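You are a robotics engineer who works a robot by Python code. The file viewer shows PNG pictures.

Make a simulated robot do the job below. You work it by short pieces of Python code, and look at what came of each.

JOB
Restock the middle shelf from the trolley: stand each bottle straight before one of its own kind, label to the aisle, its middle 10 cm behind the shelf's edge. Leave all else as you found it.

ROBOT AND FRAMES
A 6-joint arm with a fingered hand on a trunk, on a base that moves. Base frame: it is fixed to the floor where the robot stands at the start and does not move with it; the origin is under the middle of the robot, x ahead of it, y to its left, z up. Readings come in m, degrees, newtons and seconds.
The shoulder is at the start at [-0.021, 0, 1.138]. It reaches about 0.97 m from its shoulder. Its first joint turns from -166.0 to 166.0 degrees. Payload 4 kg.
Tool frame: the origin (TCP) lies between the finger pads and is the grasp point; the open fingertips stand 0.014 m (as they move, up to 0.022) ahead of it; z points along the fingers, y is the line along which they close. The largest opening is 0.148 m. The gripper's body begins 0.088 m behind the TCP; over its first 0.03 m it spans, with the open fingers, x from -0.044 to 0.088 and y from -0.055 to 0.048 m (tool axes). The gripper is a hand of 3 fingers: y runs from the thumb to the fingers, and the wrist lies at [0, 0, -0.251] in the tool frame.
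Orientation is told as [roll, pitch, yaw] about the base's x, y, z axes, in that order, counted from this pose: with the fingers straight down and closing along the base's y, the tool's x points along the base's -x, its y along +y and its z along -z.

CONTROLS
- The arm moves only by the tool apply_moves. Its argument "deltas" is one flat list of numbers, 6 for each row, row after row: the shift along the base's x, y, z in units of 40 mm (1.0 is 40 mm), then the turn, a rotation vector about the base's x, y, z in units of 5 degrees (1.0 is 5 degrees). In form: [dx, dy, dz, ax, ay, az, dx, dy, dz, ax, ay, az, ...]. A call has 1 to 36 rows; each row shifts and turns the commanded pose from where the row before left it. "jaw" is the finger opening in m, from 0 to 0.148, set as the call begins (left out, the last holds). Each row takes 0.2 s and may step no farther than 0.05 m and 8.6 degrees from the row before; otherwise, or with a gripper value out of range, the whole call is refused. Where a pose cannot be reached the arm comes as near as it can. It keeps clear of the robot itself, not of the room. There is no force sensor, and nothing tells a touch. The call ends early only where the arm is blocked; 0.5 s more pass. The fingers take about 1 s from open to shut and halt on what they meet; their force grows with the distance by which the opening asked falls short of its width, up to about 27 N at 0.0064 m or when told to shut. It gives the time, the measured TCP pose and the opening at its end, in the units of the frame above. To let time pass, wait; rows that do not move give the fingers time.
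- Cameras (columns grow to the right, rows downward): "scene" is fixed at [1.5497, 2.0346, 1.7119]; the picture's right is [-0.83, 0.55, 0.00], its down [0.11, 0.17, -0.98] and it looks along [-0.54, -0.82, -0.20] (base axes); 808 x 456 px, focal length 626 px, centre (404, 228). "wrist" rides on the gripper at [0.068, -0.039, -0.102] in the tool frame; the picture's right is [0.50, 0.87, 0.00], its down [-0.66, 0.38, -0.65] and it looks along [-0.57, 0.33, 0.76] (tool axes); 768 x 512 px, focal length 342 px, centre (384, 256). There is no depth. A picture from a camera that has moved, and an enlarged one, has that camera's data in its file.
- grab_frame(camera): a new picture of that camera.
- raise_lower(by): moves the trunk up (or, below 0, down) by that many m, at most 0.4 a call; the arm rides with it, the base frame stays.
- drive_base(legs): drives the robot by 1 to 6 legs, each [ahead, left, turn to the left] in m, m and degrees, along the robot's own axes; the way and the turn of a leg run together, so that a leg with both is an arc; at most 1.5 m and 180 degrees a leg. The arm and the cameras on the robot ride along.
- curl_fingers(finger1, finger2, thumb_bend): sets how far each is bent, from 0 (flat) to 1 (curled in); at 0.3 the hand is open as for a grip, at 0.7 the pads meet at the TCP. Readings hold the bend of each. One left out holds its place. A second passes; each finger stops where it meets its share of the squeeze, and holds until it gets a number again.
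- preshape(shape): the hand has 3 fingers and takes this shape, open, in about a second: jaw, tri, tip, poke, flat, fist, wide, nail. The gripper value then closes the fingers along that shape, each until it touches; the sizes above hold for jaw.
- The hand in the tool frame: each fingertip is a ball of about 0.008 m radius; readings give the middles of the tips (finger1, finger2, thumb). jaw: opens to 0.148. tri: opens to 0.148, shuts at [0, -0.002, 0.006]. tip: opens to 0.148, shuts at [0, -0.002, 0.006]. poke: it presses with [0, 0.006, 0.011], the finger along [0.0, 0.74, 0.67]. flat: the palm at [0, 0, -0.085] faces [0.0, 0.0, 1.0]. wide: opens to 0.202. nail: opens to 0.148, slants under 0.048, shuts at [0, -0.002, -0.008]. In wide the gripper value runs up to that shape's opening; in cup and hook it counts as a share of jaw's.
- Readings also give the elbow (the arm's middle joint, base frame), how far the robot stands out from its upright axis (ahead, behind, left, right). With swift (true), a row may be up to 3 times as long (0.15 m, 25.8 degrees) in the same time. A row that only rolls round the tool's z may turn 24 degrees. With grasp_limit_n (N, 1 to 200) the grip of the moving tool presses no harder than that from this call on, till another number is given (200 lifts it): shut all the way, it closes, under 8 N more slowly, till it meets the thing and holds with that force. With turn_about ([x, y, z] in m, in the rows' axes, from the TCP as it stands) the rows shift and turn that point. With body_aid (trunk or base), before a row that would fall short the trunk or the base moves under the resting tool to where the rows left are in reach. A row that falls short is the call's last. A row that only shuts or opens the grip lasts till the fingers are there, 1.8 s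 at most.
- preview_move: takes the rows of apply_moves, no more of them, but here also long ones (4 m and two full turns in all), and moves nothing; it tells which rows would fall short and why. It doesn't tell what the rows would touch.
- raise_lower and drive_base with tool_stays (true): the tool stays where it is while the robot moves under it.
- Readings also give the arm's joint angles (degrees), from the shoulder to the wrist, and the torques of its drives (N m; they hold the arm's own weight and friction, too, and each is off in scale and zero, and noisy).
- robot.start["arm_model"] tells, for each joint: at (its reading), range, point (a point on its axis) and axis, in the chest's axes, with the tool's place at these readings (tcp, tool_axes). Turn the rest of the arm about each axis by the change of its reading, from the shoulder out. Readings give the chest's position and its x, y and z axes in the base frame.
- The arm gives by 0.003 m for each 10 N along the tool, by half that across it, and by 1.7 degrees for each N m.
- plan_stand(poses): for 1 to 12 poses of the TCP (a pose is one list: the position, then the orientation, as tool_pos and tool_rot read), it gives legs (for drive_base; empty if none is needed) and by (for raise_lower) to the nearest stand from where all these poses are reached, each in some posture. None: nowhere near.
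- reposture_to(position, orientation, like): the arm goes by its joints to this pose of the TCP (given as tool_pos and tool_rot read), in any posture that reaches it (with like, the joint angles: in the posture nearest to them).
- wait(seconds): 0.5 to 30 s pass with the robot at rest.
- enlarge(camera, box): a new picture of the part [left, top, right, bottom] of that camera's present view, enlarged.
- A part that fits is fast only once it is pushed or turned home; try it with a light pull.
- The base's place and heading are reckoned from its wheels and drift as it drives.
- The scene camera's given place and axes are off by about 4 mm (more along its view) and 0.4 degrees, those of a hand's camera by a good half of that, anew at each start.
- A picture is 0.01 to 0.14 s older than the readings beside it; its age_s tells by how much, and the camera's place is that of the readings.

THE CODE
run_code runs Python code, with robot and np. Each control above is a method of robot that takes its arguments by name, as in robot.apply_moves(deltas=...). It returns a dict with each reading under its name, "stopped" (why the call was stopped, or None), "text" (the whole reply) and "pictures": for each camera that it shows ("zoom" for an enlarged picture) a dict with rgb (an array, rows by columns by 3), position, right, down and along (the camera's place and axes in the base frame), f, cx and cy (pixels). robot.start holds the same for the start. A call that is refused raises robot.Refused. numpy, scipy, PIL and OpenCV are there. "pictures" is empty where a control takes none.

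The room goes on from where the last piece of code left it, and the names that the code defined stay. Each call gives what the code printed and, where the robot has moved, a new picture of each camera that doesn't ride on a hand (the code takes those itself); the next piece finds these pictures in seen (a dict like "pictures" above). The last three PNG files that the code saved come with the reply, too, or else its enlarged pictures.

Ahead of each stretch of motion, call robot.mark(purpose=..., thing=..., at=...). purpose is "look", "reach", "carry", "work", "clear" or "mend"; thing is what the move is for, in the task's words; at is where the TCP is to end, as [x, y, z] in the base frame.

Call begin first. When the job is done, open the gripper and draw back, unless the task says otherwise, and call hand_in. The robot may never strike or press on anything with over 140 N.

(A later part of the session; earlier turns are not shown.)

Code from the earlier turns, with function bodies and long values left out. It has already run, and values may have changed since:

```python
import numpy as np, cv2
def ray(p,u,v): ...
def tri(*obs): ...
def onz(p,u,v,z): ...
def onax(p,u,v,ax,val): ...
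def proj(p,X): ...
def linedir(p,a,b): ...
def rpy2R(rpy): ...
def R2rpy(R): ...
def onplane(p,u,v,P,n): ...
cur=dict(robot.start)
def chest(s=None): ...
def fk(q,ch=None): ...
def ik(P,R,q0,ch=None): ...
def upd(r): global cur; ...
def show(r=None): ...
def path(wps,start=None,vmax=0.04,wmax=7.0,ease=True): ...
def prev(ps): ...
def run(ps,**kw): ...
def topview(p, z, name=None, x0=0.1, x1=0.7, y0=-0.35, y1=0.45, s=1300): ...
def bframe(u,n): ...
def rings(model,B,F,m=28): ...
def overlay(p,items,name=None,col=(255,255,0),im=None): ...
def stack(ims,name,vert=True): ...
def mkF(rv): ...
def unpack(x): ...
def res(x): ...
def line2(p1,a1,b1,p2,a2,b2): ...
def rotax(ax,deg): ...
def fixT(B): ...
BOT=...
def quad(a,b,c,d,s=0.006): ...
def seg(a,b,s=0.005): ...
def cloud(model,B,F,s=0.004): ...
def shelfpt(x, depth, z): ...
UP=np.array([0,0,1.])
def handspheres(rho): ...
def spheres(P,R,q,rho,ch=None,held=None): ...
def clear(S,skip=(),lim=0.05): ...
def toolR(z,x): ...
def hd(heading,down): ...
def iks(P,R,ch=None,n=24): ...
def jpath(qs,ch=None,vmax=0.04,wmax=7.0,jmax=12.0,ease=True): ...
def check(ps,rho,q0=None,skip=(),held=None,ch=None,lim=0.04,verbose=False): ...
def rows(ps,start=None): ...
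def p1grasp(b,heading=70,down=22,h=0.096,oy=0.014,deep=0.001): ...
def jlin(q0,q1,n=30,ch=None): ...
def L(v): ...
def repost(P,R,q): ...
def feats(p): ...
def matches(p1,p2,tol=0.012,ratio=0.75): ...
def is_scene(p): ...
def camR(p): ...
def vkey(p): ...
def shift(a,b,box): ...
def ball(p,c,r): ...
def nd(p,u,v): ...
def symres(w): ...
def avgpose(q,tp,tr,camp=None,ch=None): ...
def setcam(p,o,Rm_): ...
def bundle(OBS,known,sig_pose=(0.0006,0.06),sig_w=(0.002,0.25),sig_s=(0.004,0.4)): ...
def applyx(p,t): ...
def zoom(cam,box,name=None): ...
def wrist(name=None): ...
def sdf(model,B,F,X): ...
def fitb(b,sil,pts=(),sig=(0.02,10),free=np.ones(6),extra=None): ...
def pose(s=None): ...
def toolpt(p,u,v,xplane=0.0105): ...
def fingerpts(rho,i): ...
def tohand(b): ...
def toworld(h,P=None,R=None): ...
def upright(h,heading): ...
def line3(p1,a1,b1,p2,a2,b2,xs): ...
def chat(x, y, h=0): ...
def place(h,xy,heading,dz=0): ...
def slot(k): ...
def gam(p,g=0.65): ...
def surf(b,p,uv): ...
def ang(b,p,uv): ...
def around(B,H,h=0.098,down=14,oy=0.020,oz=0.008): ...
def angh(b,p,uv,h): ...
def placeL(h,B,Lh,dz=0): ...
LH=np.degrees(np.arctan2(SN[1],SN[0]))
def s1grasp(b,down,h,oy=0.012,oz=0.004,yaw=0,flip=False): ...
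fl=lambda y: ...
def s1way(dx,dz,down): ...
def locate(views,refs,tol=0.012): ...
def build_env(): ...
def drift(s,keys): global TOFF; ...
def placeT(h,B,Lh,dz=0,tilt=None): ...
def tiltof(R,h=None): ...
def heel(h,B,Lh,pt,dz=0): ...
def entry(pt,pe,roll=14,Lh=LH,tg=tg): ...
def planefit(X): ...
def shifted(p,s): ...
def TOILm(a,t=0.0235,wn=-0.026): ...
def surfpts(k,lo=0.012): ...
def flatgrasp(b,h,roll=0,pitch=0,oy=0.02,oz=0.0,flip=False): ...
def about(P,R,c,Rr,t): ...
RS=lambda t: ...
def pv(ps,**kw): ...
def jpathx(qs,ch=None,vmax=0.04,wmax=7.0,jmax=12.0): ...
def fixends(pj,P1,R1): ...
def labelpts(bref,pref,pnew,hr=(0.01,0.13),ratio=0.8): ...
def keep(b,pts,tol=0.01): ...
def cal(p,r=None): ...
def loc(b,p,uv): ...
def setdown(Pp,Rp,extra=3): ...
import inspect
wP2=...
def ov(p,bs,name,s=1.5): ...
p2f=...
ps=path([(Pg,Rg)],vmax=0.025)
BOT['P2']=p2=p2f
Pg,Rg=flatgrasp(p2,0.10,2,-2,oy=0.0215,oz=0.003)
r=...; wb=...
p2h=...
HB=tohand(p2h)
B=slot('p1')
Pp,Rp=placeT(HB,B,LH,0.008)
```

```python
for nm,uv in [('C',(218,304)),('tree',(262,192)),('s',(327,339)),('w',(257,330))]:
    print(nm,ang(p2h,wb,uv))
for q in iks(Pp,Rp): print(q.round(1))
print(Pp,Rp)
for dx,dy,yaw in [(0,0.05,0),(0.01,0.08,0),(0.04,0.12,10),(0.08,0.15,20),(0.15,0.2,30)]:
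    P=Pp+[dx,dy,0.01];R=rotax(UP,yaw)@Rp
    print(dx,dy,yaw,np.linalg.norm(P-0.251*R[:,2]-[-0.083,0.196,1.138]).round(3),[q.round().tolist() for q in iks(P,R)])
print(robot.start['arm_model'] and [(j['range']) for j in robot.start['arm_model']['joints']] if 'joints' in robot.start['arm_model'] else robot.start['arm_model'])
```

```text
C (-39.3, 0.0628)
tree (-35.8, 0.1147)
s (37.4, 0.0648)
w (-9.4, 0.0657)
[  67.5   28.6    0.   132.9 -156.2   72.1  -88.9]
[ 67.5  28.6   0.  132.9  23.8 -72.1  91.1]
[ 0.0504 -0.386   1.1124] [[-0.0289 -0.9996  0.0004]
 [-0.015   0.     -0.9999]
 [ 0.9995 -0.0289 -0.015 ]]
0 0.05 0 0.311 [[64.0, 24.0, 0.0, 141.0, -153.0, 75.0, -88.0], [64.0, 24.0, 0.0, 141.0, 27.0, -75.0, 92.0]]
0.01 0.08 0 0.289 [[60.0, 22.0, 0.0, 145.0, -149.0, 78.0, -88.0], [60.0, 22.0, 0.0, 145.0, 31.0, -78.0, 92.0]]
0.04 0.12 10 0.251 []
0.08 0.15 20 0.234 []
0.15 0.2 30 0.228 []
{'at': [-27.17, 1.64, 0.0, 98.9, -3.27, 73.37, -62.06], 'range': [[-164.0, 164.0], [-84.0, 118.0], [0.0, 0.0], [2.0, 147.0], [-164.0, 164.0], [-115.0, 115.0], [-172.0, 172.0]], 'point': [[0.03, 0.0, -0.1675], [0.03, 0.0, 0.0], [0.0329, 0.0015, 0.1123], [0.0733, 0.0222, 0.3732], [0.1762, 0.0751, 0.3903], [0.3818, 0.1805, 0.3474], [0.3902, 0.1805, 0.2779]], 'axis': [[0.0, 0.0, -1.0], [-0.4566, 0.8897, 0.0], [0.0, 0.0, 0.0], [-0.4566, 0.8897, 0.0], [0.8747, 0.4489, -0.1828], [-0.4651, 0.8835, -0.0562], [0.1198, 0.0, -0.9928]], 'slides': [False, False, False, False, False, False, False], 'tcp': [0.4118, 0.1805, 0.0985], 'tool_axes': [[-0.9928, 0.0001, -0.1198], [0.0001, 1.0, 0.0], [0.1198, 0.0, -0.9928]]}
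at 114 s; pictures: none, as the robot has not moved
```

```python
P0,R0=pose()
P2b=BOT.pop('P2');build_env()
held=cloud(*HB) if True else None
print(held.shape)
u=p2h[2][:,2]
w1=P0+[-0.025,-0.003,0.004];w2=P0+[-0.05,-0.007,0.010];w3=P0+[-0.058,-0.010,0.06];w4=P0+[-0.055,-0.010,0.16]
ps1=path([(w1,R0),(w2,R0)],vmax=0.008,ease=False)
ps2=path([(w3,R0),(w4,R0)],start=(w2,R0),vmax=0.03)
qc=check(ps1+ps2,[0.028,0.028,0.062],held=held,verbose=True)
```

```text
(3306, 3)
0 [0.391 0.001 0.607] [20. 71.  0. 86. -5. 14.  1.] 0.0 [('held-T2', 0.0), ('held-floor', 0.002), ('th-floor', 0.018)]
1 [0.391 0.001 0.607] [19. 71.  0. 86. -6. 14.  9.] 0.0 [('held-T2', 0.0), ('held-floor', 0.002), ('f1-floor', 0.019)]
2 [0.39  0.001 0.607] [19. 71.  0. 86. -7. 14. 17.] 0.0 [('held-T2', 0.001), ('held-floor', 0.002), ('f1-floor', 0.019)]
3 [0.389 0.001 0.607] [19. 71.  0. 86. -8. 14. 25.] 0.0 [('held-T2', 0.0), ('held-floor', 0.003), ('held-T1', 0.012)]
4 [0.387 0.    0.608] [19. 71.  0. 86. -8. 15. 32.] 0.0 [('held-T2', 0.0), ('held-floor', 0.004), ('held-T1', 0.005)]
5 [0.385 0.    0.608] [19. 71.  0. 86. -9. 15. 40.] 0.0 [('held-T1', 0.0), ('held-T2', 0.001), ('held-floor', 0.004)]
6 [ 0.383 -0.     0.608] [19. 71.  0. 87. -9. 15. 47.] 0.0 [('held-T1', 0.0), ('held-T2', 0.0), ('held-floor', 0.005)]
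7 [ 0.381 -0.     0.609] [ 19.  71.   0.  87. -10.  15.  54.] 0.0 [('held-T1', 0.0), ('held-T2', 0.003), ('th-T2', 0.005)]
8 [ 0.378 -0.001  0.609] [ 19.  71.   0.  87. -10.  15.  61.] 0.0 [('held-T1', 0.0), ('th-T2', 0.003), ('held-floor', 0.006)]
9 [ 0.375 -0.001  0.61 ] [ 20.  71.   0.  88. -10.  15.  68.] 0.0 [('held-T1', 0.0), ('th-T2', 0.001), ('held-floor', 0.007)]
10 [ 0.372 -0.001  0.61 ] [ 20.  71.   0.  88. -10.  15.  75.] 0.0 [('held-T1', 0.001), ('th-T2', 0.001), ('held-floor', 0.007)]
11 [ 0.369 -0.002  0.611] [ 20.  70.   0.  88. -10.  15.  81.] 0.0 [('th-T2', 0.001), ('held-T1', 0.003), ('held-floor', 0.007)]
12 [ 0.364 -0.002  0.612] [ 20.  70.   0.  89. -10.  15.  86.] 0.0 [('th-T2', 0.002), ('held-floor', 0.008), ('held-T1', 0.008)]
13 [ 0.357 -0.004  0.613] [ 21.  70.   0.  91. -11.  14.  86.] 0.0 [('th-T2', 0.003), ('held-floor', 0.009), ('held-T2', 0.011)]
14 [ 0.349 -0.005  0.615] [ 21.  69.   0.  93. -11.  13.  86.] 0.0 [('th-T2', 0.004), ('held-floor', 0.011), ('held-T2', 0.013)]
15 [ 0.342 -0.006  0.617] [ 21.  68.   0.  94. -12.  12.  87.] 0.0 [('th-T2', 0.005), ('held-floor', 0.013), ('held-T2', 0.016)]
16 [ 0.338 -0.007  0.632] [ 22.  66.   0.  96. -12.  12.  86.] 0.0 [('th-T2', 0.013), ('held-T1', 0.023), ('held-T2', 0.023)]
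17 [ 0.334 -0.009  0.656] [ 22.  62.   0. 100. -11.  12.  85.] 0.0 [('held-T1', 0.028), ('th-T2', 0.033), ('held-near', 0.037)]
18 [ 0.334 -0.009  0.682] [ 22.  59.   0. 102. -10.  13.  84.] 0.0 [('held-T1', 0.034), ('held-near', 0.04)]
19 [ 0.334 -0.009  0.707] [ 23.  55.   0. 104.  -9.  15.  83.] 0.0 []
20 [ 0.334 -0.009  0.732] [ 23.  52.   0. 106.  -8.  17.  82.] 0.0 []
21 [ 0.336 -0.009  0.757] [ 23.  48.   0. 107.  -7.  19.  80.] 0.0 []
22 [ 0.337 -0.009  0.767] [ 23.  47.   0. 108.  -7.  20.  80.] 0.0 []
23 rows; end q [ 22.8  46.9   0.  107.8  -6.8  19.6  80.1] max joint step 84.5 ik err 0.0 [('held-T2', (0.0, 0)), ('held-T1', (0.0, 5)), ('th-T2', (0.001, 9)), ('held-floor', (0.002, 0)), ('f1-T1', (0.016, 4)), ('th-floor', (0.018, 0)), ('f2-floor', (0.019, 0)), ('f1-floor', (0.019, 1)), ('held-near', (0.037, 17))]
at 114 s; pictures: none, as the robot has not moved
```

```python
R0=np.diag([-1.,1,-1])
Pa,Ra=pose();print(Pa,Ra,fk(cur['joint angles'])[:2])
w1=Pa+[-0.025,-0.003,0.004];w2=Pa+[-0.05,-0.007,0.010];w3=Pa+[-0.058,-0.010,0.06];w4=Pa+[-0.055,-0.010,0.16]
ps1=path([(w1,Ra),(w2,Ra)],vmax=0.008,ease=False)
ps2=path([(w3,Ra),(w4,Ra)],start=(w2,Ra),vmax=0.03)
qc=check(ps1+ps2,[0.028,0.028,0.062],held=held,verbose=True)
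```

```text
[0.3917 0.0009 0.607 ] [[ 0.9937 -0.1051 -0.0399]
 [-0.1079 -0.9912 -0.0766]
 [-0.0315  0.0804 -0.9963]] (array([0.3916, 0.0014, 0.6067]), array([[ 0.9935, -0.1067, -0.0402],
       [-0.1097, -0.991 , -0.0768],
       [-0.0317,  0.0807, -0.9963]]))
0 [0.384 0.    0.608] [19. 72.  0. 85. -9. 18. 85.] 0.0 [('held-T1', 0.001), ('th-T2', 0.001), ('held-floor', 0.005)]
1 [ 0.377 -0.001  0.609] [20. 71.  0. 86. -9. 17. 86.] 0.0 [('th-T2', 0.001), ('held-T1', 0.003), ('held-floor', 0.006)]
2 [ 0.37  -0.002  0.61 ] [ 20.  71.   0.  88. -10.  16.  86.] 0.0 [('th-T2', 0.002), ('held-T1', 0.005), ('held-floor', 0.007)]
3 [ 0.363 -0.003  0.612] [ 20.  70.   0.  90. -10.  15.  86.] 0.0 [('th-T2', 0.003), ('held-floor', 0.008), ('held-T1', 0.009)]
4 [ 0.356 -0.004  0.613] [ 21.  70.   0.  91. -11.  14.  86.] 0.0 [('th-T2', 0.003), ('held-floor', 0.009), ('held-T2', 0.011)]
5 [ 0.349 -0.005  0.615] [ 21.  69.   0.  93. -11.  13.  86.] 0.0 [('th-T2', 0.004), ('held-floor', 0.011), ('held-T2', 0.013)]
6 [ 0.342 -0.006  0.617] [ 21.  68.   0.  94. -12.  12.  87.] 0.0 [('th-T2', 0.005), ('held-floor', 0.013), ('held-T2', 0.016)]
7 [ 0.338 -0.007  0.632] [ 22.  66.   0.  96. -12.  12.  86.] 0.0 [('th-T2', 0.013), ('held-T1', 0.023), ('held-T2', 0.023)]
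8 [ 0.334 -0.009  0.656] [ 22.  62.   0. 100. -11.  12.  85.] 0.0 [('held-T1', 0.028), ('th-T2', 0.033), ('held-near', 0.037)]
9 [ 0.334 -0.009  0.682] [ 22.  59.   0. 102. -10.  13.  84.] 0.0 [('held-T1', 0.034), ('held-near', 0.04)]
10 [ 0.334 -0.009  0.707] [ 23.  55.   0. 104.  -9.  15.  83.] 0.0 []
11 [ 0.334 -0.009  0.732] [ 23.  52.   0. 106.  -8.  17.  82.] 0.0 []
12 [ 0.336 -0.009  0.757] [ 23.  48.   0. 107.  -7.  19.  80.] 0.0 []
13 [ 0.337 -0.009  0.767] [ 23.  47.   0. 108.  -7.  20.  80.] 0.0 []
14 rows; end q [ 22.8  46.9   0.  107.8  -6.8  19.6  80.1] max joint step 3.7 ik err 0.0 [('held-T1', (0.001, 0)), ('th-T2', (0.001, 0)), ('held-floor', (0.005, 0)), ('held-T2', (0.006, 0)), ('f1-floor', (0.019, 0)), ('th-floor', (0.02, 0)), ('f2-floor', (0.021, 0)), ('cam-T1', (0.028, 0)), ('f1-T1', (0.037, 0))]
at 114 s; pictures: none, as the robot has not moved
```

```python
Re=rotax(UP,8)@Rp;Pe=np.array([0.185,-0.205,1.14])
qe=ik(Pe,Re,[40,20,0,138,60,-80,92])[0];print(qe.round(1),np.linalg.norm(Pe-0.251*Re[:,2]-[-0.083,0.196,1.138]))
for mid in ([[24,26,0,120,0,14,80],[24,14,0,134,35,-25,82]],[[24,28,0,118,5,12,80],[25,16,0,133,40,-32,84]]):
    pjc=jpathx([qc]+mid+[qe])
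    check(pjc,[0.028,0.028,0.062],q0=qc,held=held,verbose=True,lim=0.06)
```

```text
[ 33.2  15.3   0.  146.6  50.4 -78.3  84.6] 0.278493300641944
0 [ 0.34  -0.01   0.787] [ 23.  44.   0. 109.  -6.  19.  80.] 0.0 [('held-near', 0.059)]
1 [ 0.346 -0.012  0.822] [ 23.  39.   0. 112.  -5.  19.  80.] 0.0 []
2 [ 0.351 -0.013  0.858] [ 24.  33.   0. 115.  -4.  17.  80.] 0.0 []
3 [ 0.354 -0.012  0.894] [ 24.  27.   0. 119.  -1.  15.  80.] 0.0 []
4 [ 0.356 -0.007  0.917] [ 24.  23.   0. 122.   3.  11.  80.] 0.0 []
5 [ 0.363 -0.008  0.933] [ 24.  21.   0. 124.   8.   7.  80.] 0.0 []
6 [ 0.37  -0.012  0.948] [ 24.  19.   0. 126.  12.   3.  80.] 0.0 []
7 [ 0.377 -0.02   0.963] [ 24.  18.   0. 128.  17.  -2.  81.] 0.0 []
8 [ 0.381 -0.029  0.977] [ 24.  16.   0. 129.  22.  -6.  81.] 0.0 []
9 [ 0.383 -0.042  0.991] [ 24.  15.   0. 130.  26. -11.  81.] 0.0 []
10 [ 0.38  -0.056  1.003] [ 24.  14.   0. 132.  30. -17.  82.] 0.0 []
11 [ 0.373 -0.071  1.014] [ 24.  14.   0. 133.  34. -23.  82.] 0.0 []
12 [ 0.36  -0.089  1.023] [ 24.  14.   0. 135.  37. -30.  82.] 0.0 []
13 [ 0.342 -0.109  1.033] [ 25.  14.   0. 137.  40. -36.  83.] 0.0 []
14 [ 0.322 -0.129  1.045] [ 26.  14.   0. 139.  42. -43.  83.] 0.0 []
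15 [ 0.3   -0.148  1.059] [ 27.  14.   0. 140.  44. -49.  83.] 0.0 []
16 [ 0.275 -0.166  1.074] [ 28.  14.   0. 142.  46. -55.  83.] 0.0 []
17 [ 0.25  -0.181  1.091] [ 29.  14.   0. 143.  48. -62.  84.] 0.0 []
18 [ 0.224 -0.193  1.109] [ 31.  15.   0. 144.  49. -68.  84.] 0.0 []
19 [ 0.198 -0.202  1.129] [ 32.  15.   0. 146.  50. -75.  84.] 0.0 []
20 [ 0.185 -0.205  1.14 ] [ 33.  15.   0. 147.  50. -78.  85.] 0.0 []
21 rows; end q [ 33.2  15.3   0.  146.6  50.4 -78.3  84.6] max joint step 6.8 ik err 0.0 [('held-near', (0.059, 0))]
0 [ 0.343 -0.01   0.785] [ 23.  44.   0. 109.  -6.  19.  80.] 0.0 []
1 [ 0.353 -0.012  0.817] [ 23.  40.   0. 111.  -3.  18.  80.] 0.0 []
2 [ 0.363 -0.013  0.85 ] [ 24.  35.   0. 114.  -1.  16.  80.] 0.0 []
3 [ 0.371 -0.014  0.883] [ 24.  30.   0. 116.   3.  14.  80.] 0.0 []
4 [ 0.375 -0.014  0.904] [ 24.  27.   0. 119.   7.  10.  80.] 0.0 []
5 [ 0.38  -0.017  0.919] [ 24.  25.   0. 121.  11.   7.  80.] 0.0 []
6 [ 0.385 -0.022  0.933] [ 24.  23.   0. 123.  15.   3.  81.] 0.0 []
7 [ 0.391 -0.031  0.95 ] [ 24.  21.   0. 124.  20.  -2.  81.] 0.0 []
8 [ 0.394 -0.042  0.964] [ 24.  20.   0. 126.  24.  -6.  82.] 0.0 []
9 [ 0.395 -0.054  0.979] [ 25.  19.   0. 127.  28. -11.  82.] 0.0 []
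10 [ 0.392 -0.069  0.993] [ 25.  18.   0. 129.  31. -16.  83.] 0.0 []
11 [ 0.386 -0.085  1.007] [ 25.  17.   0. 130.  35. -22.  83.] 0.0 []
12 [ 0.374 -0.102  1.019] [ 25.  16.   0. 132.  38. -28.  84.] 0.0 []
13 [ 0.356 -0.119  1.03 ] [ 25.  16.   0. 134.  41. -35.  84.] 0.0 []
14 [ 0.334 -0.138  1.043] [ 26.  16.   0. 136.  43. -42.  84.] 0.0 []
15 [ 0.309 -0.156  1.057] [ 27.  16.   0. 138.  45. -48.  84.] 0.0 []
16 [ 0.283 -0.172  1.072] [ 28.  15.   0. 140.  47. -55.  84.] 0.0 []
17 [ 0.255 -0.186  1.089] [ 29.  15.   0. 142.  48. -61.  84.] 0.0 []
18 [ 0.227 -0.196  1.108] [ 31.  15.   0. 144.  49. -68.  85.] 0.0 []
19 [ 0.199 -0.203  1.128] [ 32.  15.   0. 146.  50. -75.  85.] 0.0 []
20 [ 0.185 -0.205  1.14 ] [ 33.  15.   0. 147.  50. -78.  85.] 0.0 []
21 rows; end q [ 33.2  15.3   0.  146.6  50.4 -78.3  84.6] max joint step 6.9 ik err 0.0 []
at 114 s; pictures: none, as the robot has not moved
```

```python
print(pv(ps1+ps2))
robot.mark(purpose='carry',thing='pine floor cleaner bottle',at=L(Pp))
r=run(ps1+ps2)
wc=wrist('wc.png');print(cur['fingertips'])
zb=zoom('scene',[290,330,430,435],'zb.png')
```

```text
every row is in reach
stopped None | pos [0.337, -0.0092, 0.7665] rot [4.8, -1.8, 173.8] gap 0.0514 bend [0.69, 0.7, 0.45] q [22.7, 46.9, 0.0, 107.9, -7.5, 19.4, 80.9] base [-0.0622, 0.1961, 0.6] t 117.1
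[[0.0073, 0.0106, 0.0039], [-0.0035, 0.0106, 0.0056], [-0.0005, -0.0609, 0.005]]
at 117 s; pictures: scene, wc.png, zb.png
```

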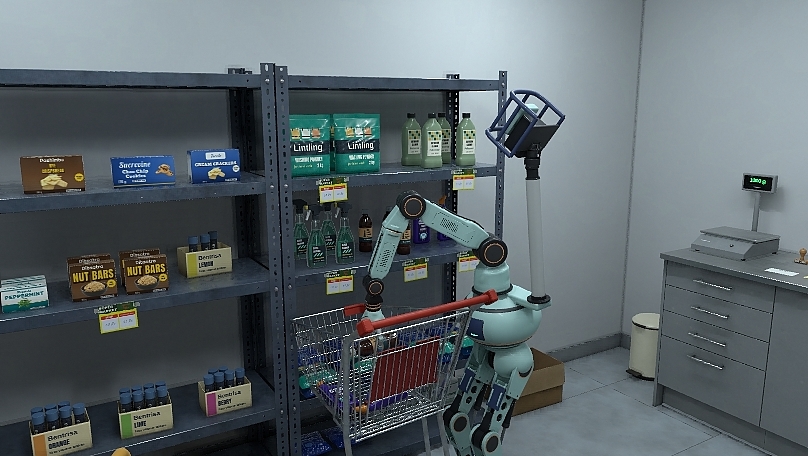

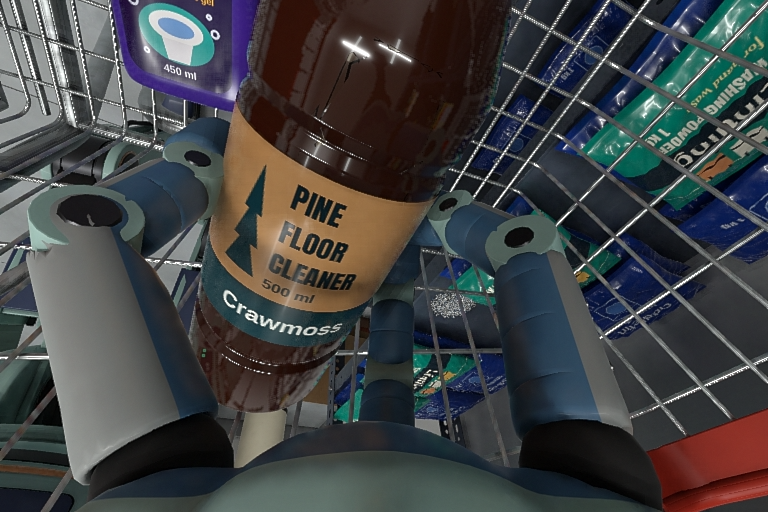

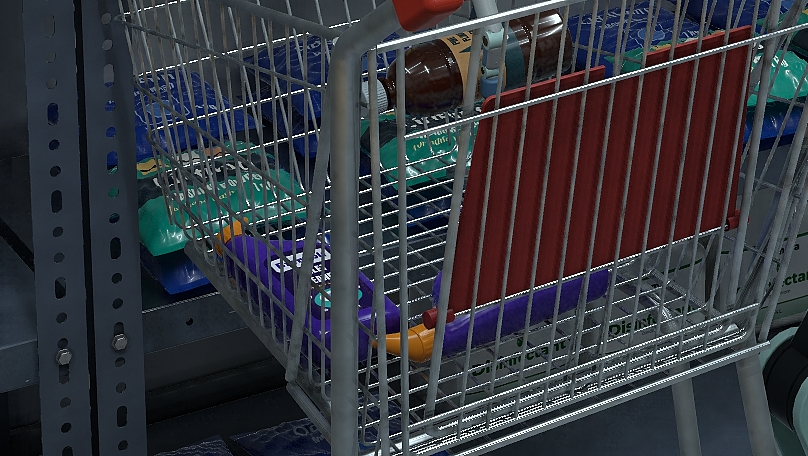

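```python
b0=toworld(HB)
p2h=fitb(b0,[(wc,[(257,20),(247,70),(228,130),(213,200),(200,285),(191,330),(508,20),(497,95),(470,150),(432,205),(395,262),(362,315),(330,365),(300,398),(255,411)]),
  (zb,[(430,42),(480,30),(540,13),(430,120),(465,112),(572,45),(358,100)])],sig=(0.005,4))
HB=tohand(p2h);print(HB[1],HB[2])
for nm,uv in [('C',(224,299)),('tree',(266,165)),('s',(341,327))]:
    print(nm,ang(p2h,wc,uv))
ov(wc,[p2h],'o1.png');ov(zb,[p2h,BOT['T2']],'o2.png')
```

```text
res [ 0.5  0.3  1.7  1.8  0.3 -0.1  1.5  0.8  0.7  0.3  0.4  1.   1.5  0.6  0.5  0.3 -2.7 -4.2  3.1  5.2 -0.1 -2.3] 
B [0.2434 0.0186 0.7735] u [ 0.9953 -0.0446 -0.086 ] n [0.0908 0.1193 0.9887]
[-0.0962 -0.0171 -0.0053] [[ 0.07    0.0463  0.9965]
 [ 0.9967 -0.045  -0.0679]
 [-0.0417 -0.9979  0.0493]]
C (-35.2, 0.0641)
tree (-33.6, 0.1165)
s (44.6, 0.0649)
at 117 s; pictures: o1.png, o2.png
```

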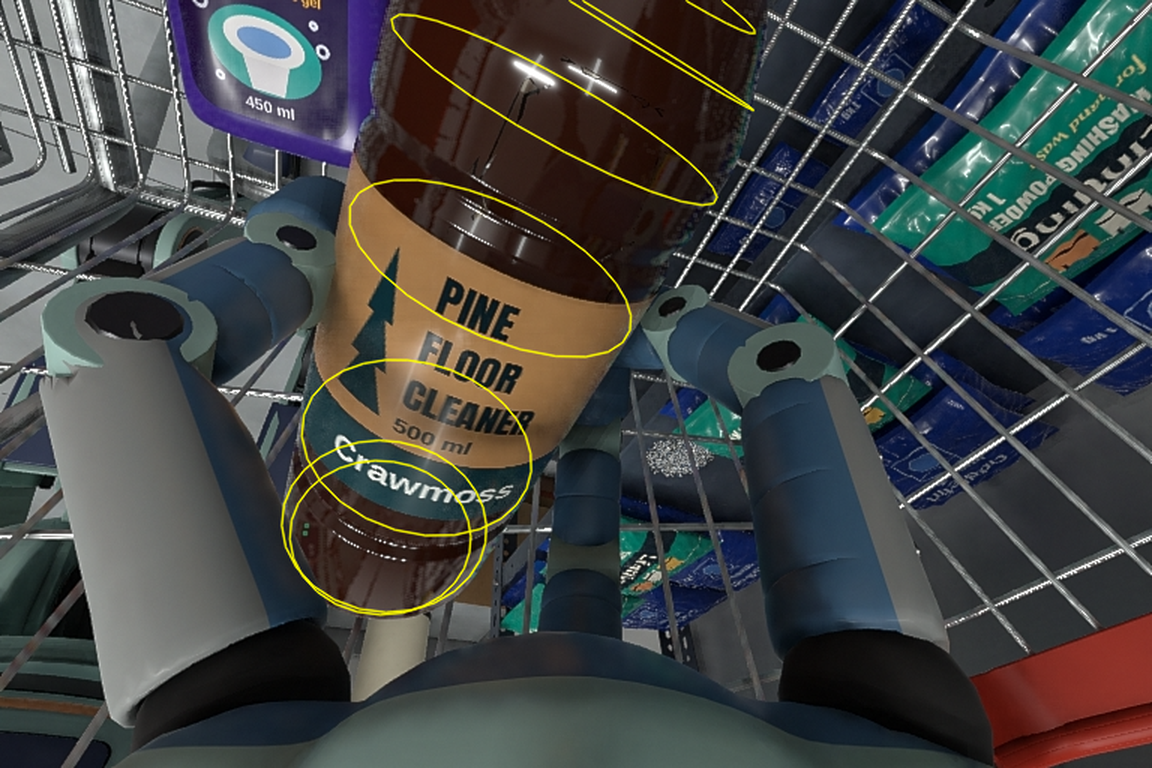

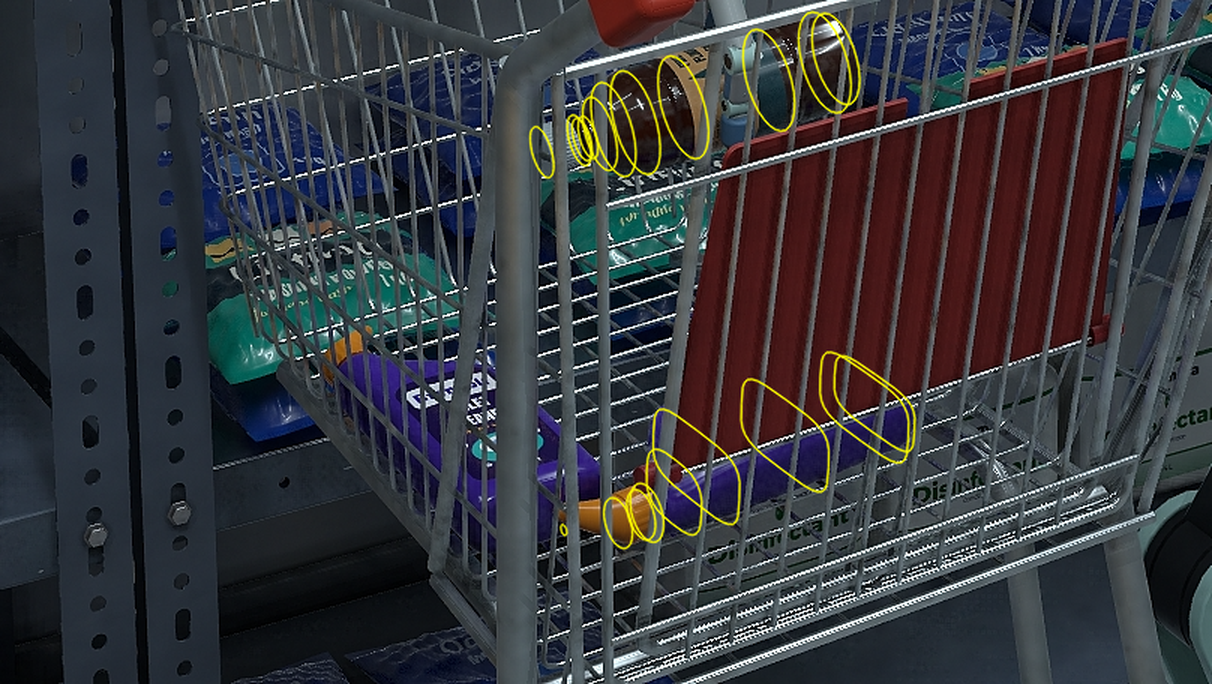

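```python
def spin(b,a):
    a=np.radians(a);F=b[2];w,n,u=F.T
    return [b[0],b[1],np.stack([w*np.cos(a)-n*np.sin(a),n*np.cos(a)+w*np.sin(a),u],1)]
p2h=spin(p2h,4);HB=tohand(p2h);held=cloud(*HB)
print([ang(p2h,wc,uv) for uv in [(224,299),(266,165),(341,327)]])
Bs=slot('p1');Pp,Rp=placeT(HB,Bs,LH,0.008);print(Pp,Rp)
Re=rotax(UP,3)@Rp;Pe=np.array([0.165,-0.235,1.135])
qe=ik(Pe,Re,[40,20,0,138,60,-80,92])[0];print(qe.round(1),np.linalg.norm(Pe-0.251*Re[:,2]-[-0.083,0.196,1.138]))
qc=np.array(cur['joint angles'])
pjc=jpathx([qc,[24,28,0,118,5,12,80],[26,17,0,132,40,-34,85],qe])
check(pjc,[0.015,0.015,0.061],held=held,verbose=True,lim=0.06);print(pv(pjc))
pin=path([(np.array([0.10,-0.305,1.125]),rotax(UP,1)@Rp),(Pp,Rp)],start=(Pe,Re),vmax=0.03)
check(pin,[0.015,0.015,0.061],q0=qe,held=held,verbose=True,lim=0.06)
```

```text
[(-39.2, 0.0641), (-37.6, 0.1165), (40.6, 0.0649)]
[ 0.0492 -0.383   1.1079] [[-0.0645 -0.9956 -0.0681]
 [ 0.0537  0.0647 -0.9965]
 [ 0.9965 -0.0679  0.0493]]
[ 35.4  21.5   0.  141.1  56.6 -83.   86.3] 0.31024220633154603
0 [ 0.343 -0.01   0.784] [ 23.  44.   0. 109.  -6.  19.  81.] 0.0 []
1 [ 0.354 -0.011  0.817] [ 23.  40.   0. 111.  -4.  18.  80.] 0.0 []
2 [ 0.363 -0.013  0.849] [ 23.  35.   0. 114.  -1.  16.  80.] 0.0 []
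3 [ 0.371 -0.014  0.882] [ 24.  30.   0. 116.   2.  14.  80.] 0.0 []
4 [ 0.375 -0.014  0.902] [ 24.  27.   0. 119.   7.  11.  80.] 0.0 []
5 [ 0.379 -0.018  0.916] [ 24.  25.   0. 121.  11.   7.  80.] 0.0 []
6 [ 0.385 -0.024  0.93 ] [ 25.  23.   0. 123.  15.   3.  81.] 0.0 []
7 [ 0.39  -0.034  0.946] [ 25.  22.   0. 124.  19.  -2.  81.] 0.0 []
8 [ 0.394 -0.046  0.961] [ 25.  20.   0. 126.  23.  -7.  82.] 0.0 []
9 [ 0.395 -0.06   0.976] [ 25.  19.   0. 127.  27. -12.  83.] 0.0 []
10 [ 0.393 -0.076  0.991] [ 25.  18.   0. 128.  30. -17.  83.] 0.0 []
11 [ 0.388 -0.093  1.006] [ 25.  18.   0. 129.  34. -23.  84.] 0.0 []
12 [ 0.378 -0.112  1.02 ] [ 26.  17.   0. 131.  37. -29.  85.] 0.0 []
13 [ 0.363 -0.131  1.032] [ 26.  17.   0. 132.  40. -35.  85.] 0.0 []
14 [ 0.343 -0.15   1.044] [ 27.  17.   0. 134.  43. -41.  85.] 0.0 []
15 [ 0.32  -0.17   1.057] [ 28.  17.   0. 135.  46. -48.  86.] 0.0 []
16 [ 0.294 -0.188  1.07 ] [ 29.  18.   0. 136.  48. -54.  86.] 0.0 []
17 [ 0.266 -0.203  1.084] [ 30.  18.   0. 137.  51. -60.  86.] 0.0 []
18 [ 0.237 -0.217  1.098] [ 31.  19.   0. 139.  53. -67.  86.] 0.0 []
19 [ 0.208 -0.226  1.112] [ 33.  20.   0. 140.  54. -73.  86.] 0.0 [('held-shelf', 0.051)]
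20 [ 0.18  -0.233  1.127] [ 35.  21.   0. 141.  56. -79.  86.] 0.0 [('held-shelf', 0.043)]
21 [ 0.165 -0.235  1.135] [ 35.  22.   0. 141.  57. -83.  86.] 0.0 [('held-shelf', 0.045)]
22 rows; end q [ 35.4  21.5   0.  141.1  56.6 -83.   86.3] max joint step 6.5 ik err 0.0 [('held-shelf', (0.043, 20))]
every row is in reach
0 [ 0.153 -0.246  1.134] [ 38.  22.   0. 141.  54. -83.  87.] 0.0 [('held-shelf', 0.038)]
1 [ 0.134 -0.265  1.131] [ 43.  23.   0. 141.  50. -82.  89.] 0.0 [('held-shelf', 0.033)]
2 [ 0.116 -0.286  1.128] [ 47.  24.   0. 141.  46. -82.  90.] 0.0 [('held-shelf', 0.03)]
3 [ 0.099 -0.307  1.125] [ 52.  25.   0. 140.  42. -81.  91.] 0.0 [('held-shelf', 0.027)]
4 [ 0.083 -0.328  1.121] [ 56.  27.   0. 138.  38. -80.  91.] 0.0 [('held-shelf', 0.023), ('f2-shelf', 0.053)]
5 [ 0.068 -0.351  1.116] [ 60.  29.   0. 136.  35. -80.  92.] 0.0 [('held-shelf', 0.018), ('f2-shelf', 0.048)]
6 [ 0.054 -0.374  1.11 ] [ 63.  31.   0. 133.  32. -79.  92.] 0.0 [('held-shelf', 0.012), ('f2-shelf', 0.042), ('palm-shelf', 0.05)]
7 [ 0.049 -0.383  1.108] [ 65.  32.   0. 132.  30. -78.  93.] 0.0 [('held-shelf', 0.01), ('f2-shelf', 0.04), ('palm-shelf', 0.047)]
8 rows; end q [ 64.7  31.9   0.  131.8  30.4 -78.2  92.6] max joint step 4.7 ik err 0.0 [('held-shelf', (0.01, 7)), ('f2-shelf', (0.04, 7)), ('palm-shelf', (0.047, 7)), ('f1-P1', (0.052, 7)), ('f2-P1', (0.056, 7))]
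at 117 s; pictures: scene
```

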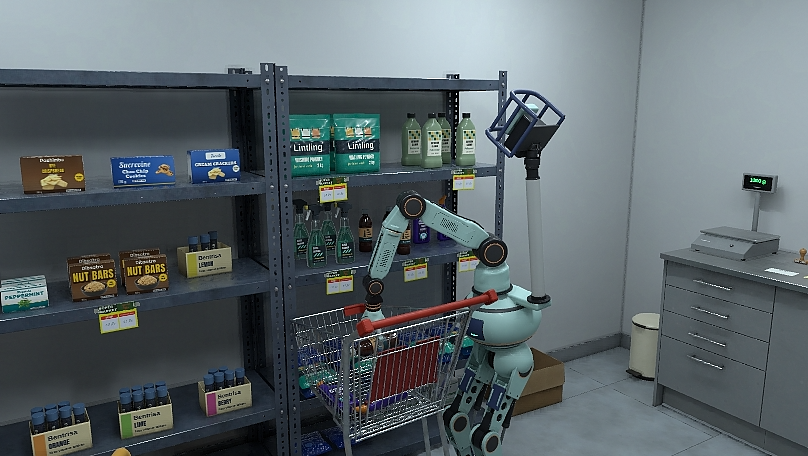

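```python
robot.mark(purpose='carry',thing='pine floor cleaner bottle',at=L(Pp))
r=run(pjc)
wd=wrist('wd.png');print(cur['fingertips'])
b0=toworld(HB);c=proj(seen['scene'] if False else cal(robot.grab_frame(camera='scene')['pictures']['scene']),np.array([b0[1]+b0[2][:,2]*0.1]))[0];print(c)
zd=zoom('scene',[int(c[0]-67),int(c[1]-38),int(c[0]+68),int(c[1]+38)],'zd.png')
ov(zd,[b0],'o2.png')
```

```text
stopped None | pos [0.1648, -0.2369, 1.1346] rot [-124.9, 85.5, -35.6] gap 0.0503 bend [0.7, 0.7, 0.45] q [35.5, 21.4, 0.0, 141.1, 56.5, -82.6, 86.0] base [-0.0622, 0.1961, 0.6] t 122.2
[[0.0076, 0.0066, 0.0041], [-0.0052, 0.0074, 0.0058], [-0.0003, -0.0636, 0.004]]
[373.9717 237.9565]
at 122 s; pictures: scene, wd.png, zd.png, o2.png
```

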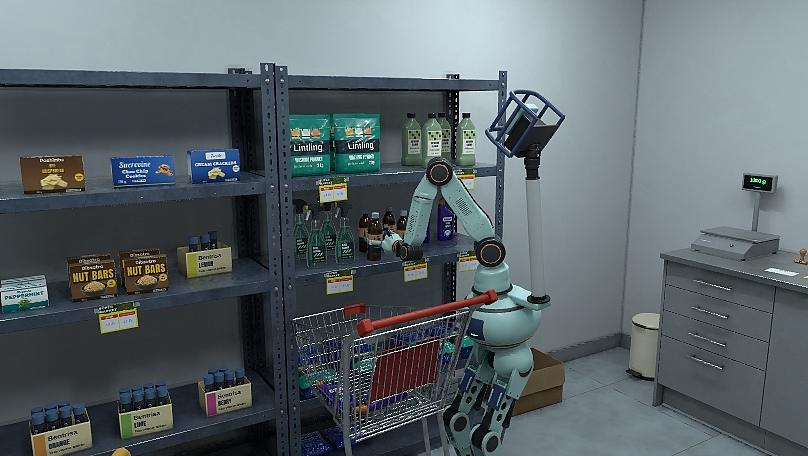

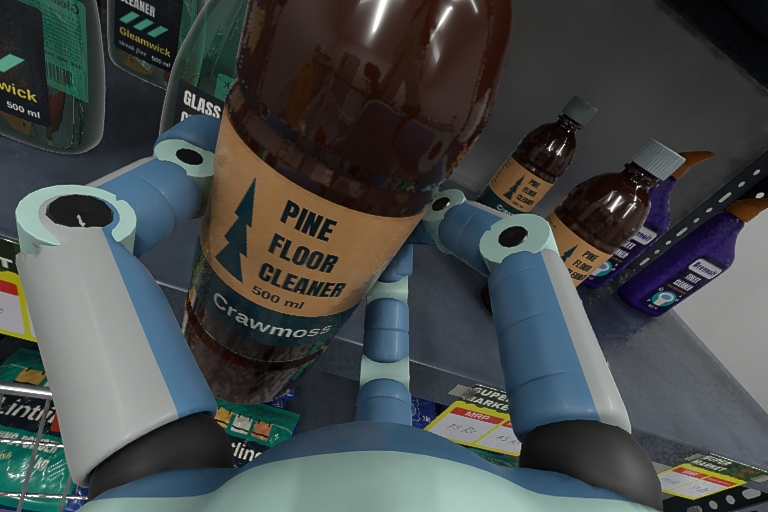

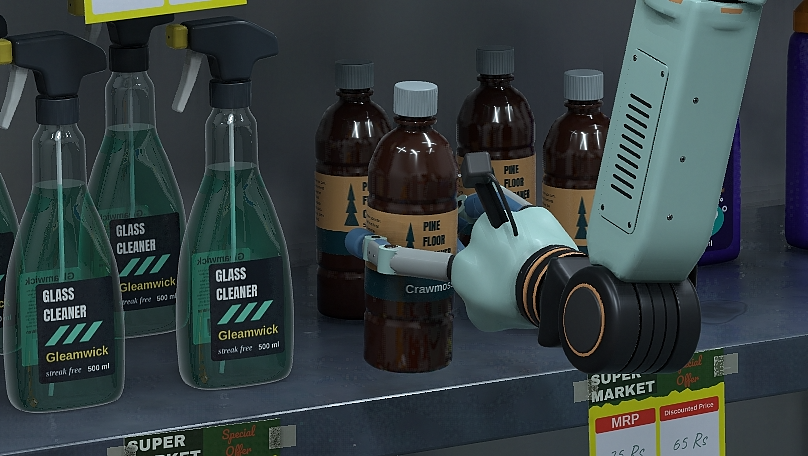

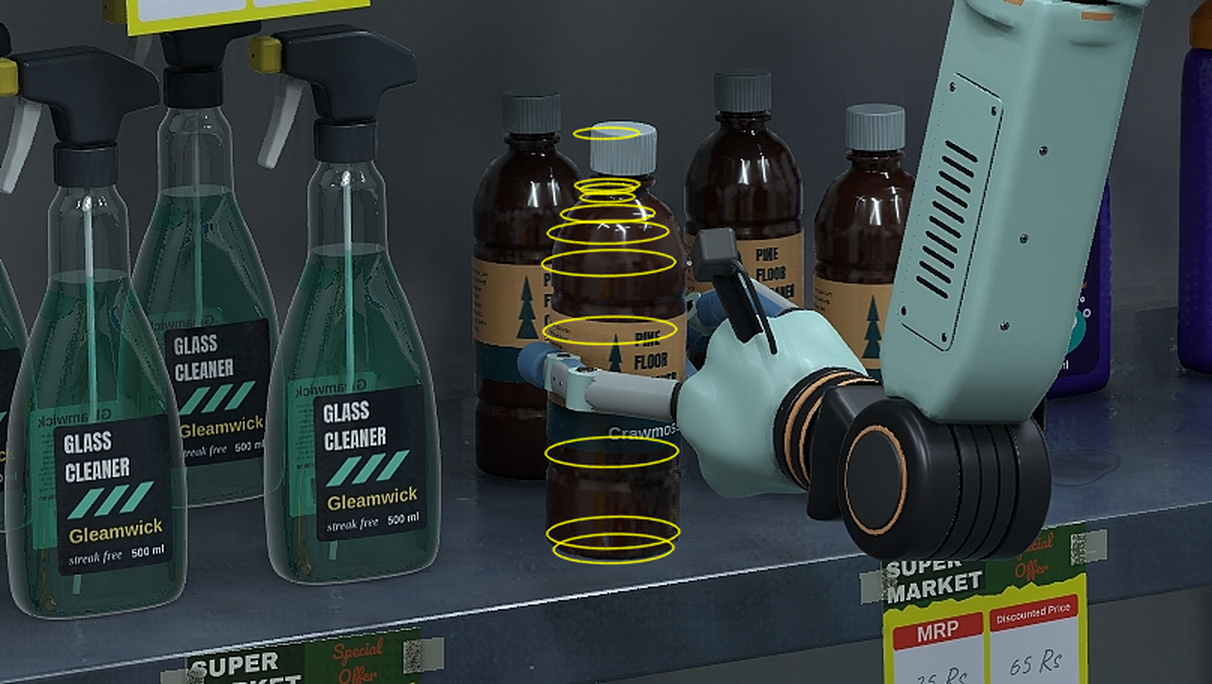

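```python
p2h=fitb(b0,[(wd,[(247,20),(238,70),(220,130),(203,230),(187,300),(182,335),(511,20),(500,80),(478,135),(420,220),(385,265),(350,315),(320,358),(290,390),(250,404)]),
  (zd,[(368,170),(365,260),(364,350),(458,175),(453,350),(394,92),(438,92),(416,81),(408,372)])],sig=(0.005,4))
a=[ang(p2h,wd,uv) for uv in [(214,300),(254,177),(331,331)]];print(a)
p2h=spin(p2h,(a[0][0]+a[2][0])/2+0.5)
HB=tohand(p2h);print(HB[1],HB[2]);held=cloud(*HB)
ov(wd,[p2h,BOT['p2'],BOT['P1'],BOT['t1'],BOT['t2']],'o1.png');ov(zd,[p2h,BOT['p1'],BOT['p2'],BOT['P1'],BOT['S2'],BOT['g2']],'o2.png')
```

```text
res [-0.3 -0.6  0.6 -0.2  0.3 -0.4 -2.3 -3.1 -2.2 -1.4 -1.9 -1.4 -0.8 -1.   0.4 -1.  -1.6 -3.4  1.8  3.9 -1.1  1.4  1.5 -0.7] 
B [ 0.1917 -0.2381  1.0427] u [-0.0174  0.0706  0.9973] n [-0.0131  0.9974 -0.0709]
[(-39.0, 0.0644), (-36.2, 0.1154), (37.6, 0.0656)]
[-0.0934 -0.021  -0.0027] [[ 0.0464 -0.0247  0.9986]
 [ 0.9986  0.0255 -0.0458]
 [ 0.0243 -0.9994 -0.0259]]
at 122 s; pictures: o1.png, o2.png
```

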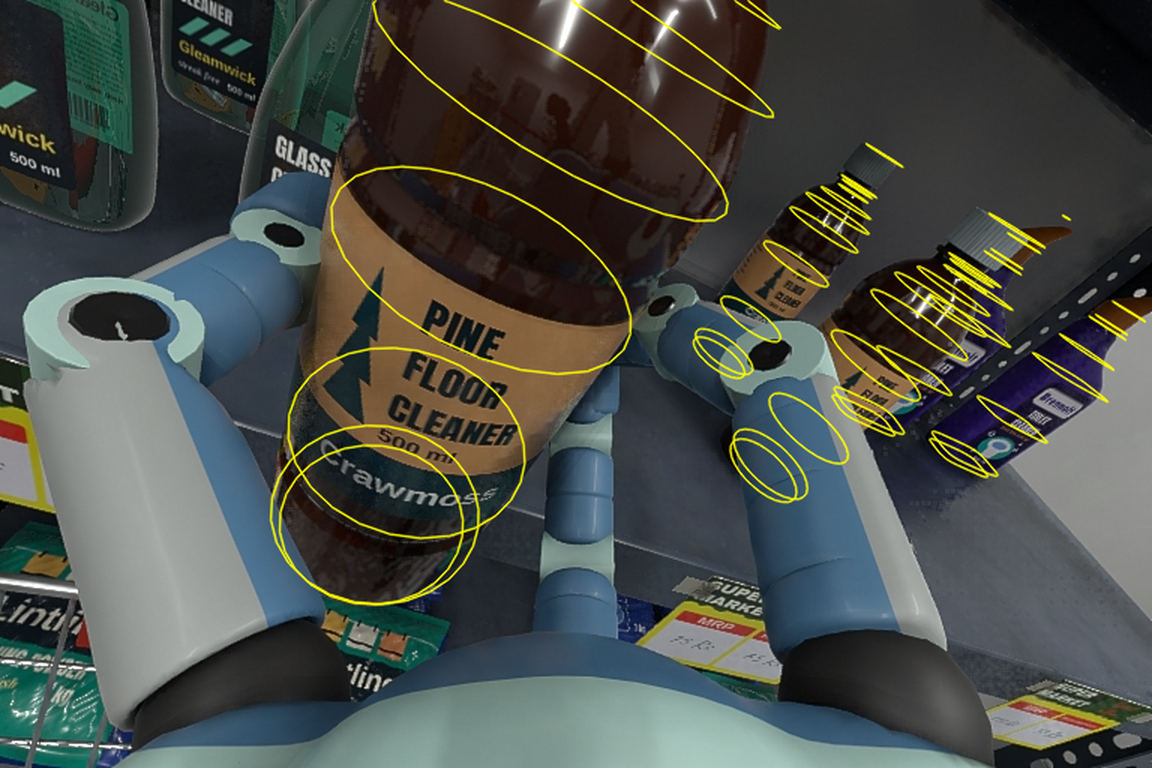

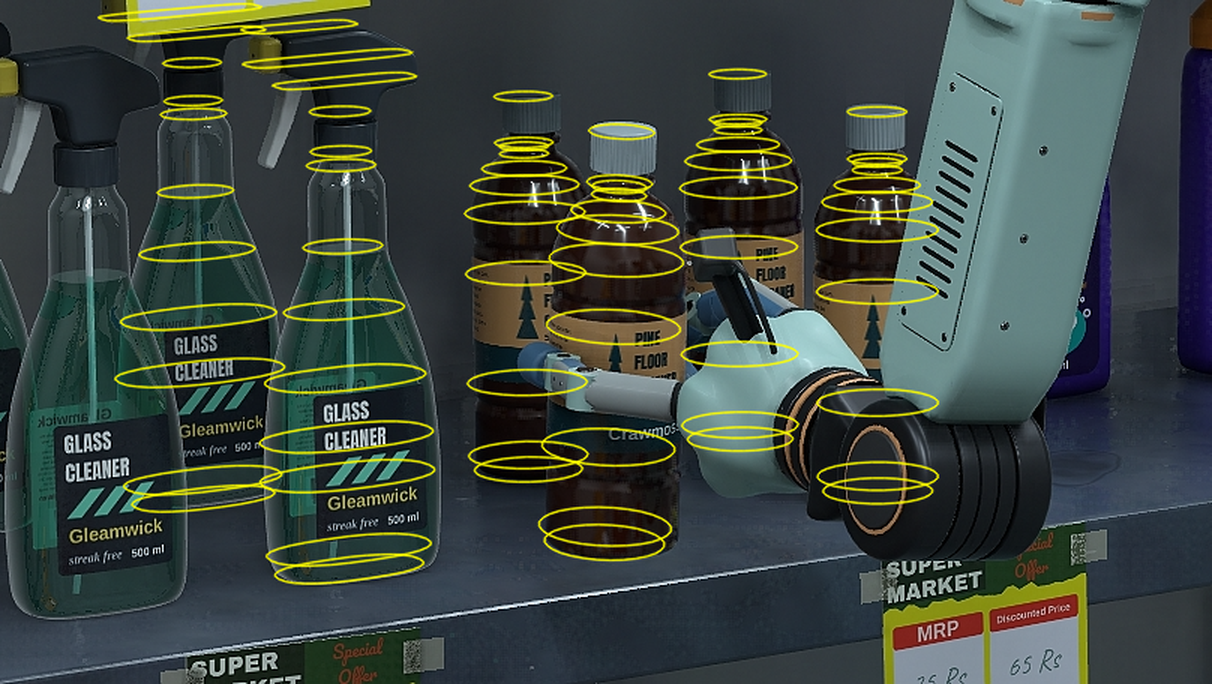

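```python
sw=[(247,20),(238,70),(220,130),(203,230),(187,300),(182,335),(511,20),(500,80),(478,135),(420,220),(385,265),(350,315),(320,358),(290,390),(250,404)]
sz=[(368,170),(365,260),(364,350),(458,175),(453,350),(394,92),(438,92),(416,81),(408,372)]
for s in (0.002,0.003,0.004):
    z2=dict(zd);z2['position']=np.array(zd['position'])-np.array(zd['right'])*s
    print(s);bb=fitb(b0,[(wd,sw),(z2,sz)],sig=(0.005,4))
```

```text
0.002
res [-0.1 -0.4  0.8 -0.2  0.2 -0.6 -1.4 -2.  -1.1 -0.4 -1.1 -0.9 -0.6 -0.9  0.4 -0.5 -0.4 -1.5  1.2  1.9 -1.1  1.4  0.9 -0.3] 
B [ 0.1919 -0.2376  1.0429] u [-0.017   0.0517  0.9985] n [-0.0133  0.9986 -0.0519]
0.003
res [-0.3 -0.6  0.6 -0.3  0.2 -0.6 -0.9 -1.5 -0.6 -0.  -0.8 -0.6 -0.4 -0.6  0.7 -0.   0.3 -0.6  0.8  1.1 -0.8  1.1  0.7 -0.2] 
B [ 0.1919 -0.2379  1.0429] u [-0.015   0.0502  0.9986] n [-0.0131  0.9986 -0.0504]
0.004
res [ 0.1 -0.3  0.9 -0.3  0.  -0.8 -0.4 -1.1 -0.1  0.4 -0.4 -0.2 -0.1 -0.3  0.8  0.3  0.8  0.   0.4  0.5 -0.5  0.9  0.6 -0. ] 
B [ 0.1922 -0.238   1.0428] u [-0.0177  0.041   0.999 ] n [-0.0133  0.9991 -0.0413]
at 122 s; pictures: none, as the robot has not moved
```

```python
p2h=bb
a=[ang(p2h,wd,uv) for uv in [(214,300),(254,177),(331,331)]];print(a)
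p2h=spin(p2h,(a[0][0]+a[2][0])/2+0.5)
HB=tohand(p2h);held=cloud(*HB)
Bs=slot('p1');Pp,Rp=placeT(HB,Bs,LH,0.008);print(Pp,Rp)
pin=path([(np.array([0.098,-0.307,1.122]),rotax(UP,1)@Rp),(Pp,Rp)],vmax=0.03)
check(pin,[0.015,0.015,0.063],held=held,lim=0.06);t=pv(pin);print(t)
if t.startswith('every'):
    robot.mark(purpose='carry',thing='pine floor cleaner bottle',at=L(Pp))
    r=run(pin)
    we=wrist('we.png');print(cur['fingertips'])
    ze=zoom('scene',[307,195,442,271],'ze.png')
    ov(we,[toworld(HB),BOT['p2'],BOT['P1'],BOT['t1'],BOT['t2']],'o1.png')
```

```text
[(-38.2, 0.0616), (-36.0, 0.1124), (42.3, 0.0602)]
[ 0.0469 -0.3835  1.1052] [[-0.0453 -0.9927 -0.1119]
 [ 0.0089  0.1117 -0.9937]
 [ 0.9989 -0.046   0.0038]]
8 rows; end q [ 63.7  30.7   0.  131.1  34.3 -74.2  89.3] max joint step 4.3 ik err 0.0 [('held-shelf', (0.01, 7)), ('f2-shelf', (0.04, 7)), ('palm-shelf', (0.049, 7)), ('f1-P1', (0.052, 7)), ('f2-P1', (0.054, 7))]
every row is in reach
stopped None | pos [0.0478, -0.3836, 1.1055] rot [-97.7, 87.5, -13.7] gap 0.0503 bend [0.7, 0.7, 0.45] q [63.8, 30.7, 0.0, 131.4, 33.9, -74.5, 89.4] base [-0.0622, 0.1962, 0.6] t 124.2
[[0.0076, 0.0066, 0.0041], [-0.0052, 0.0074, 0.0058], [-0.0003, -0.0636, 0.004]]
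at 124 s; pictures: scene, we.png, ze.png, o1.png
```

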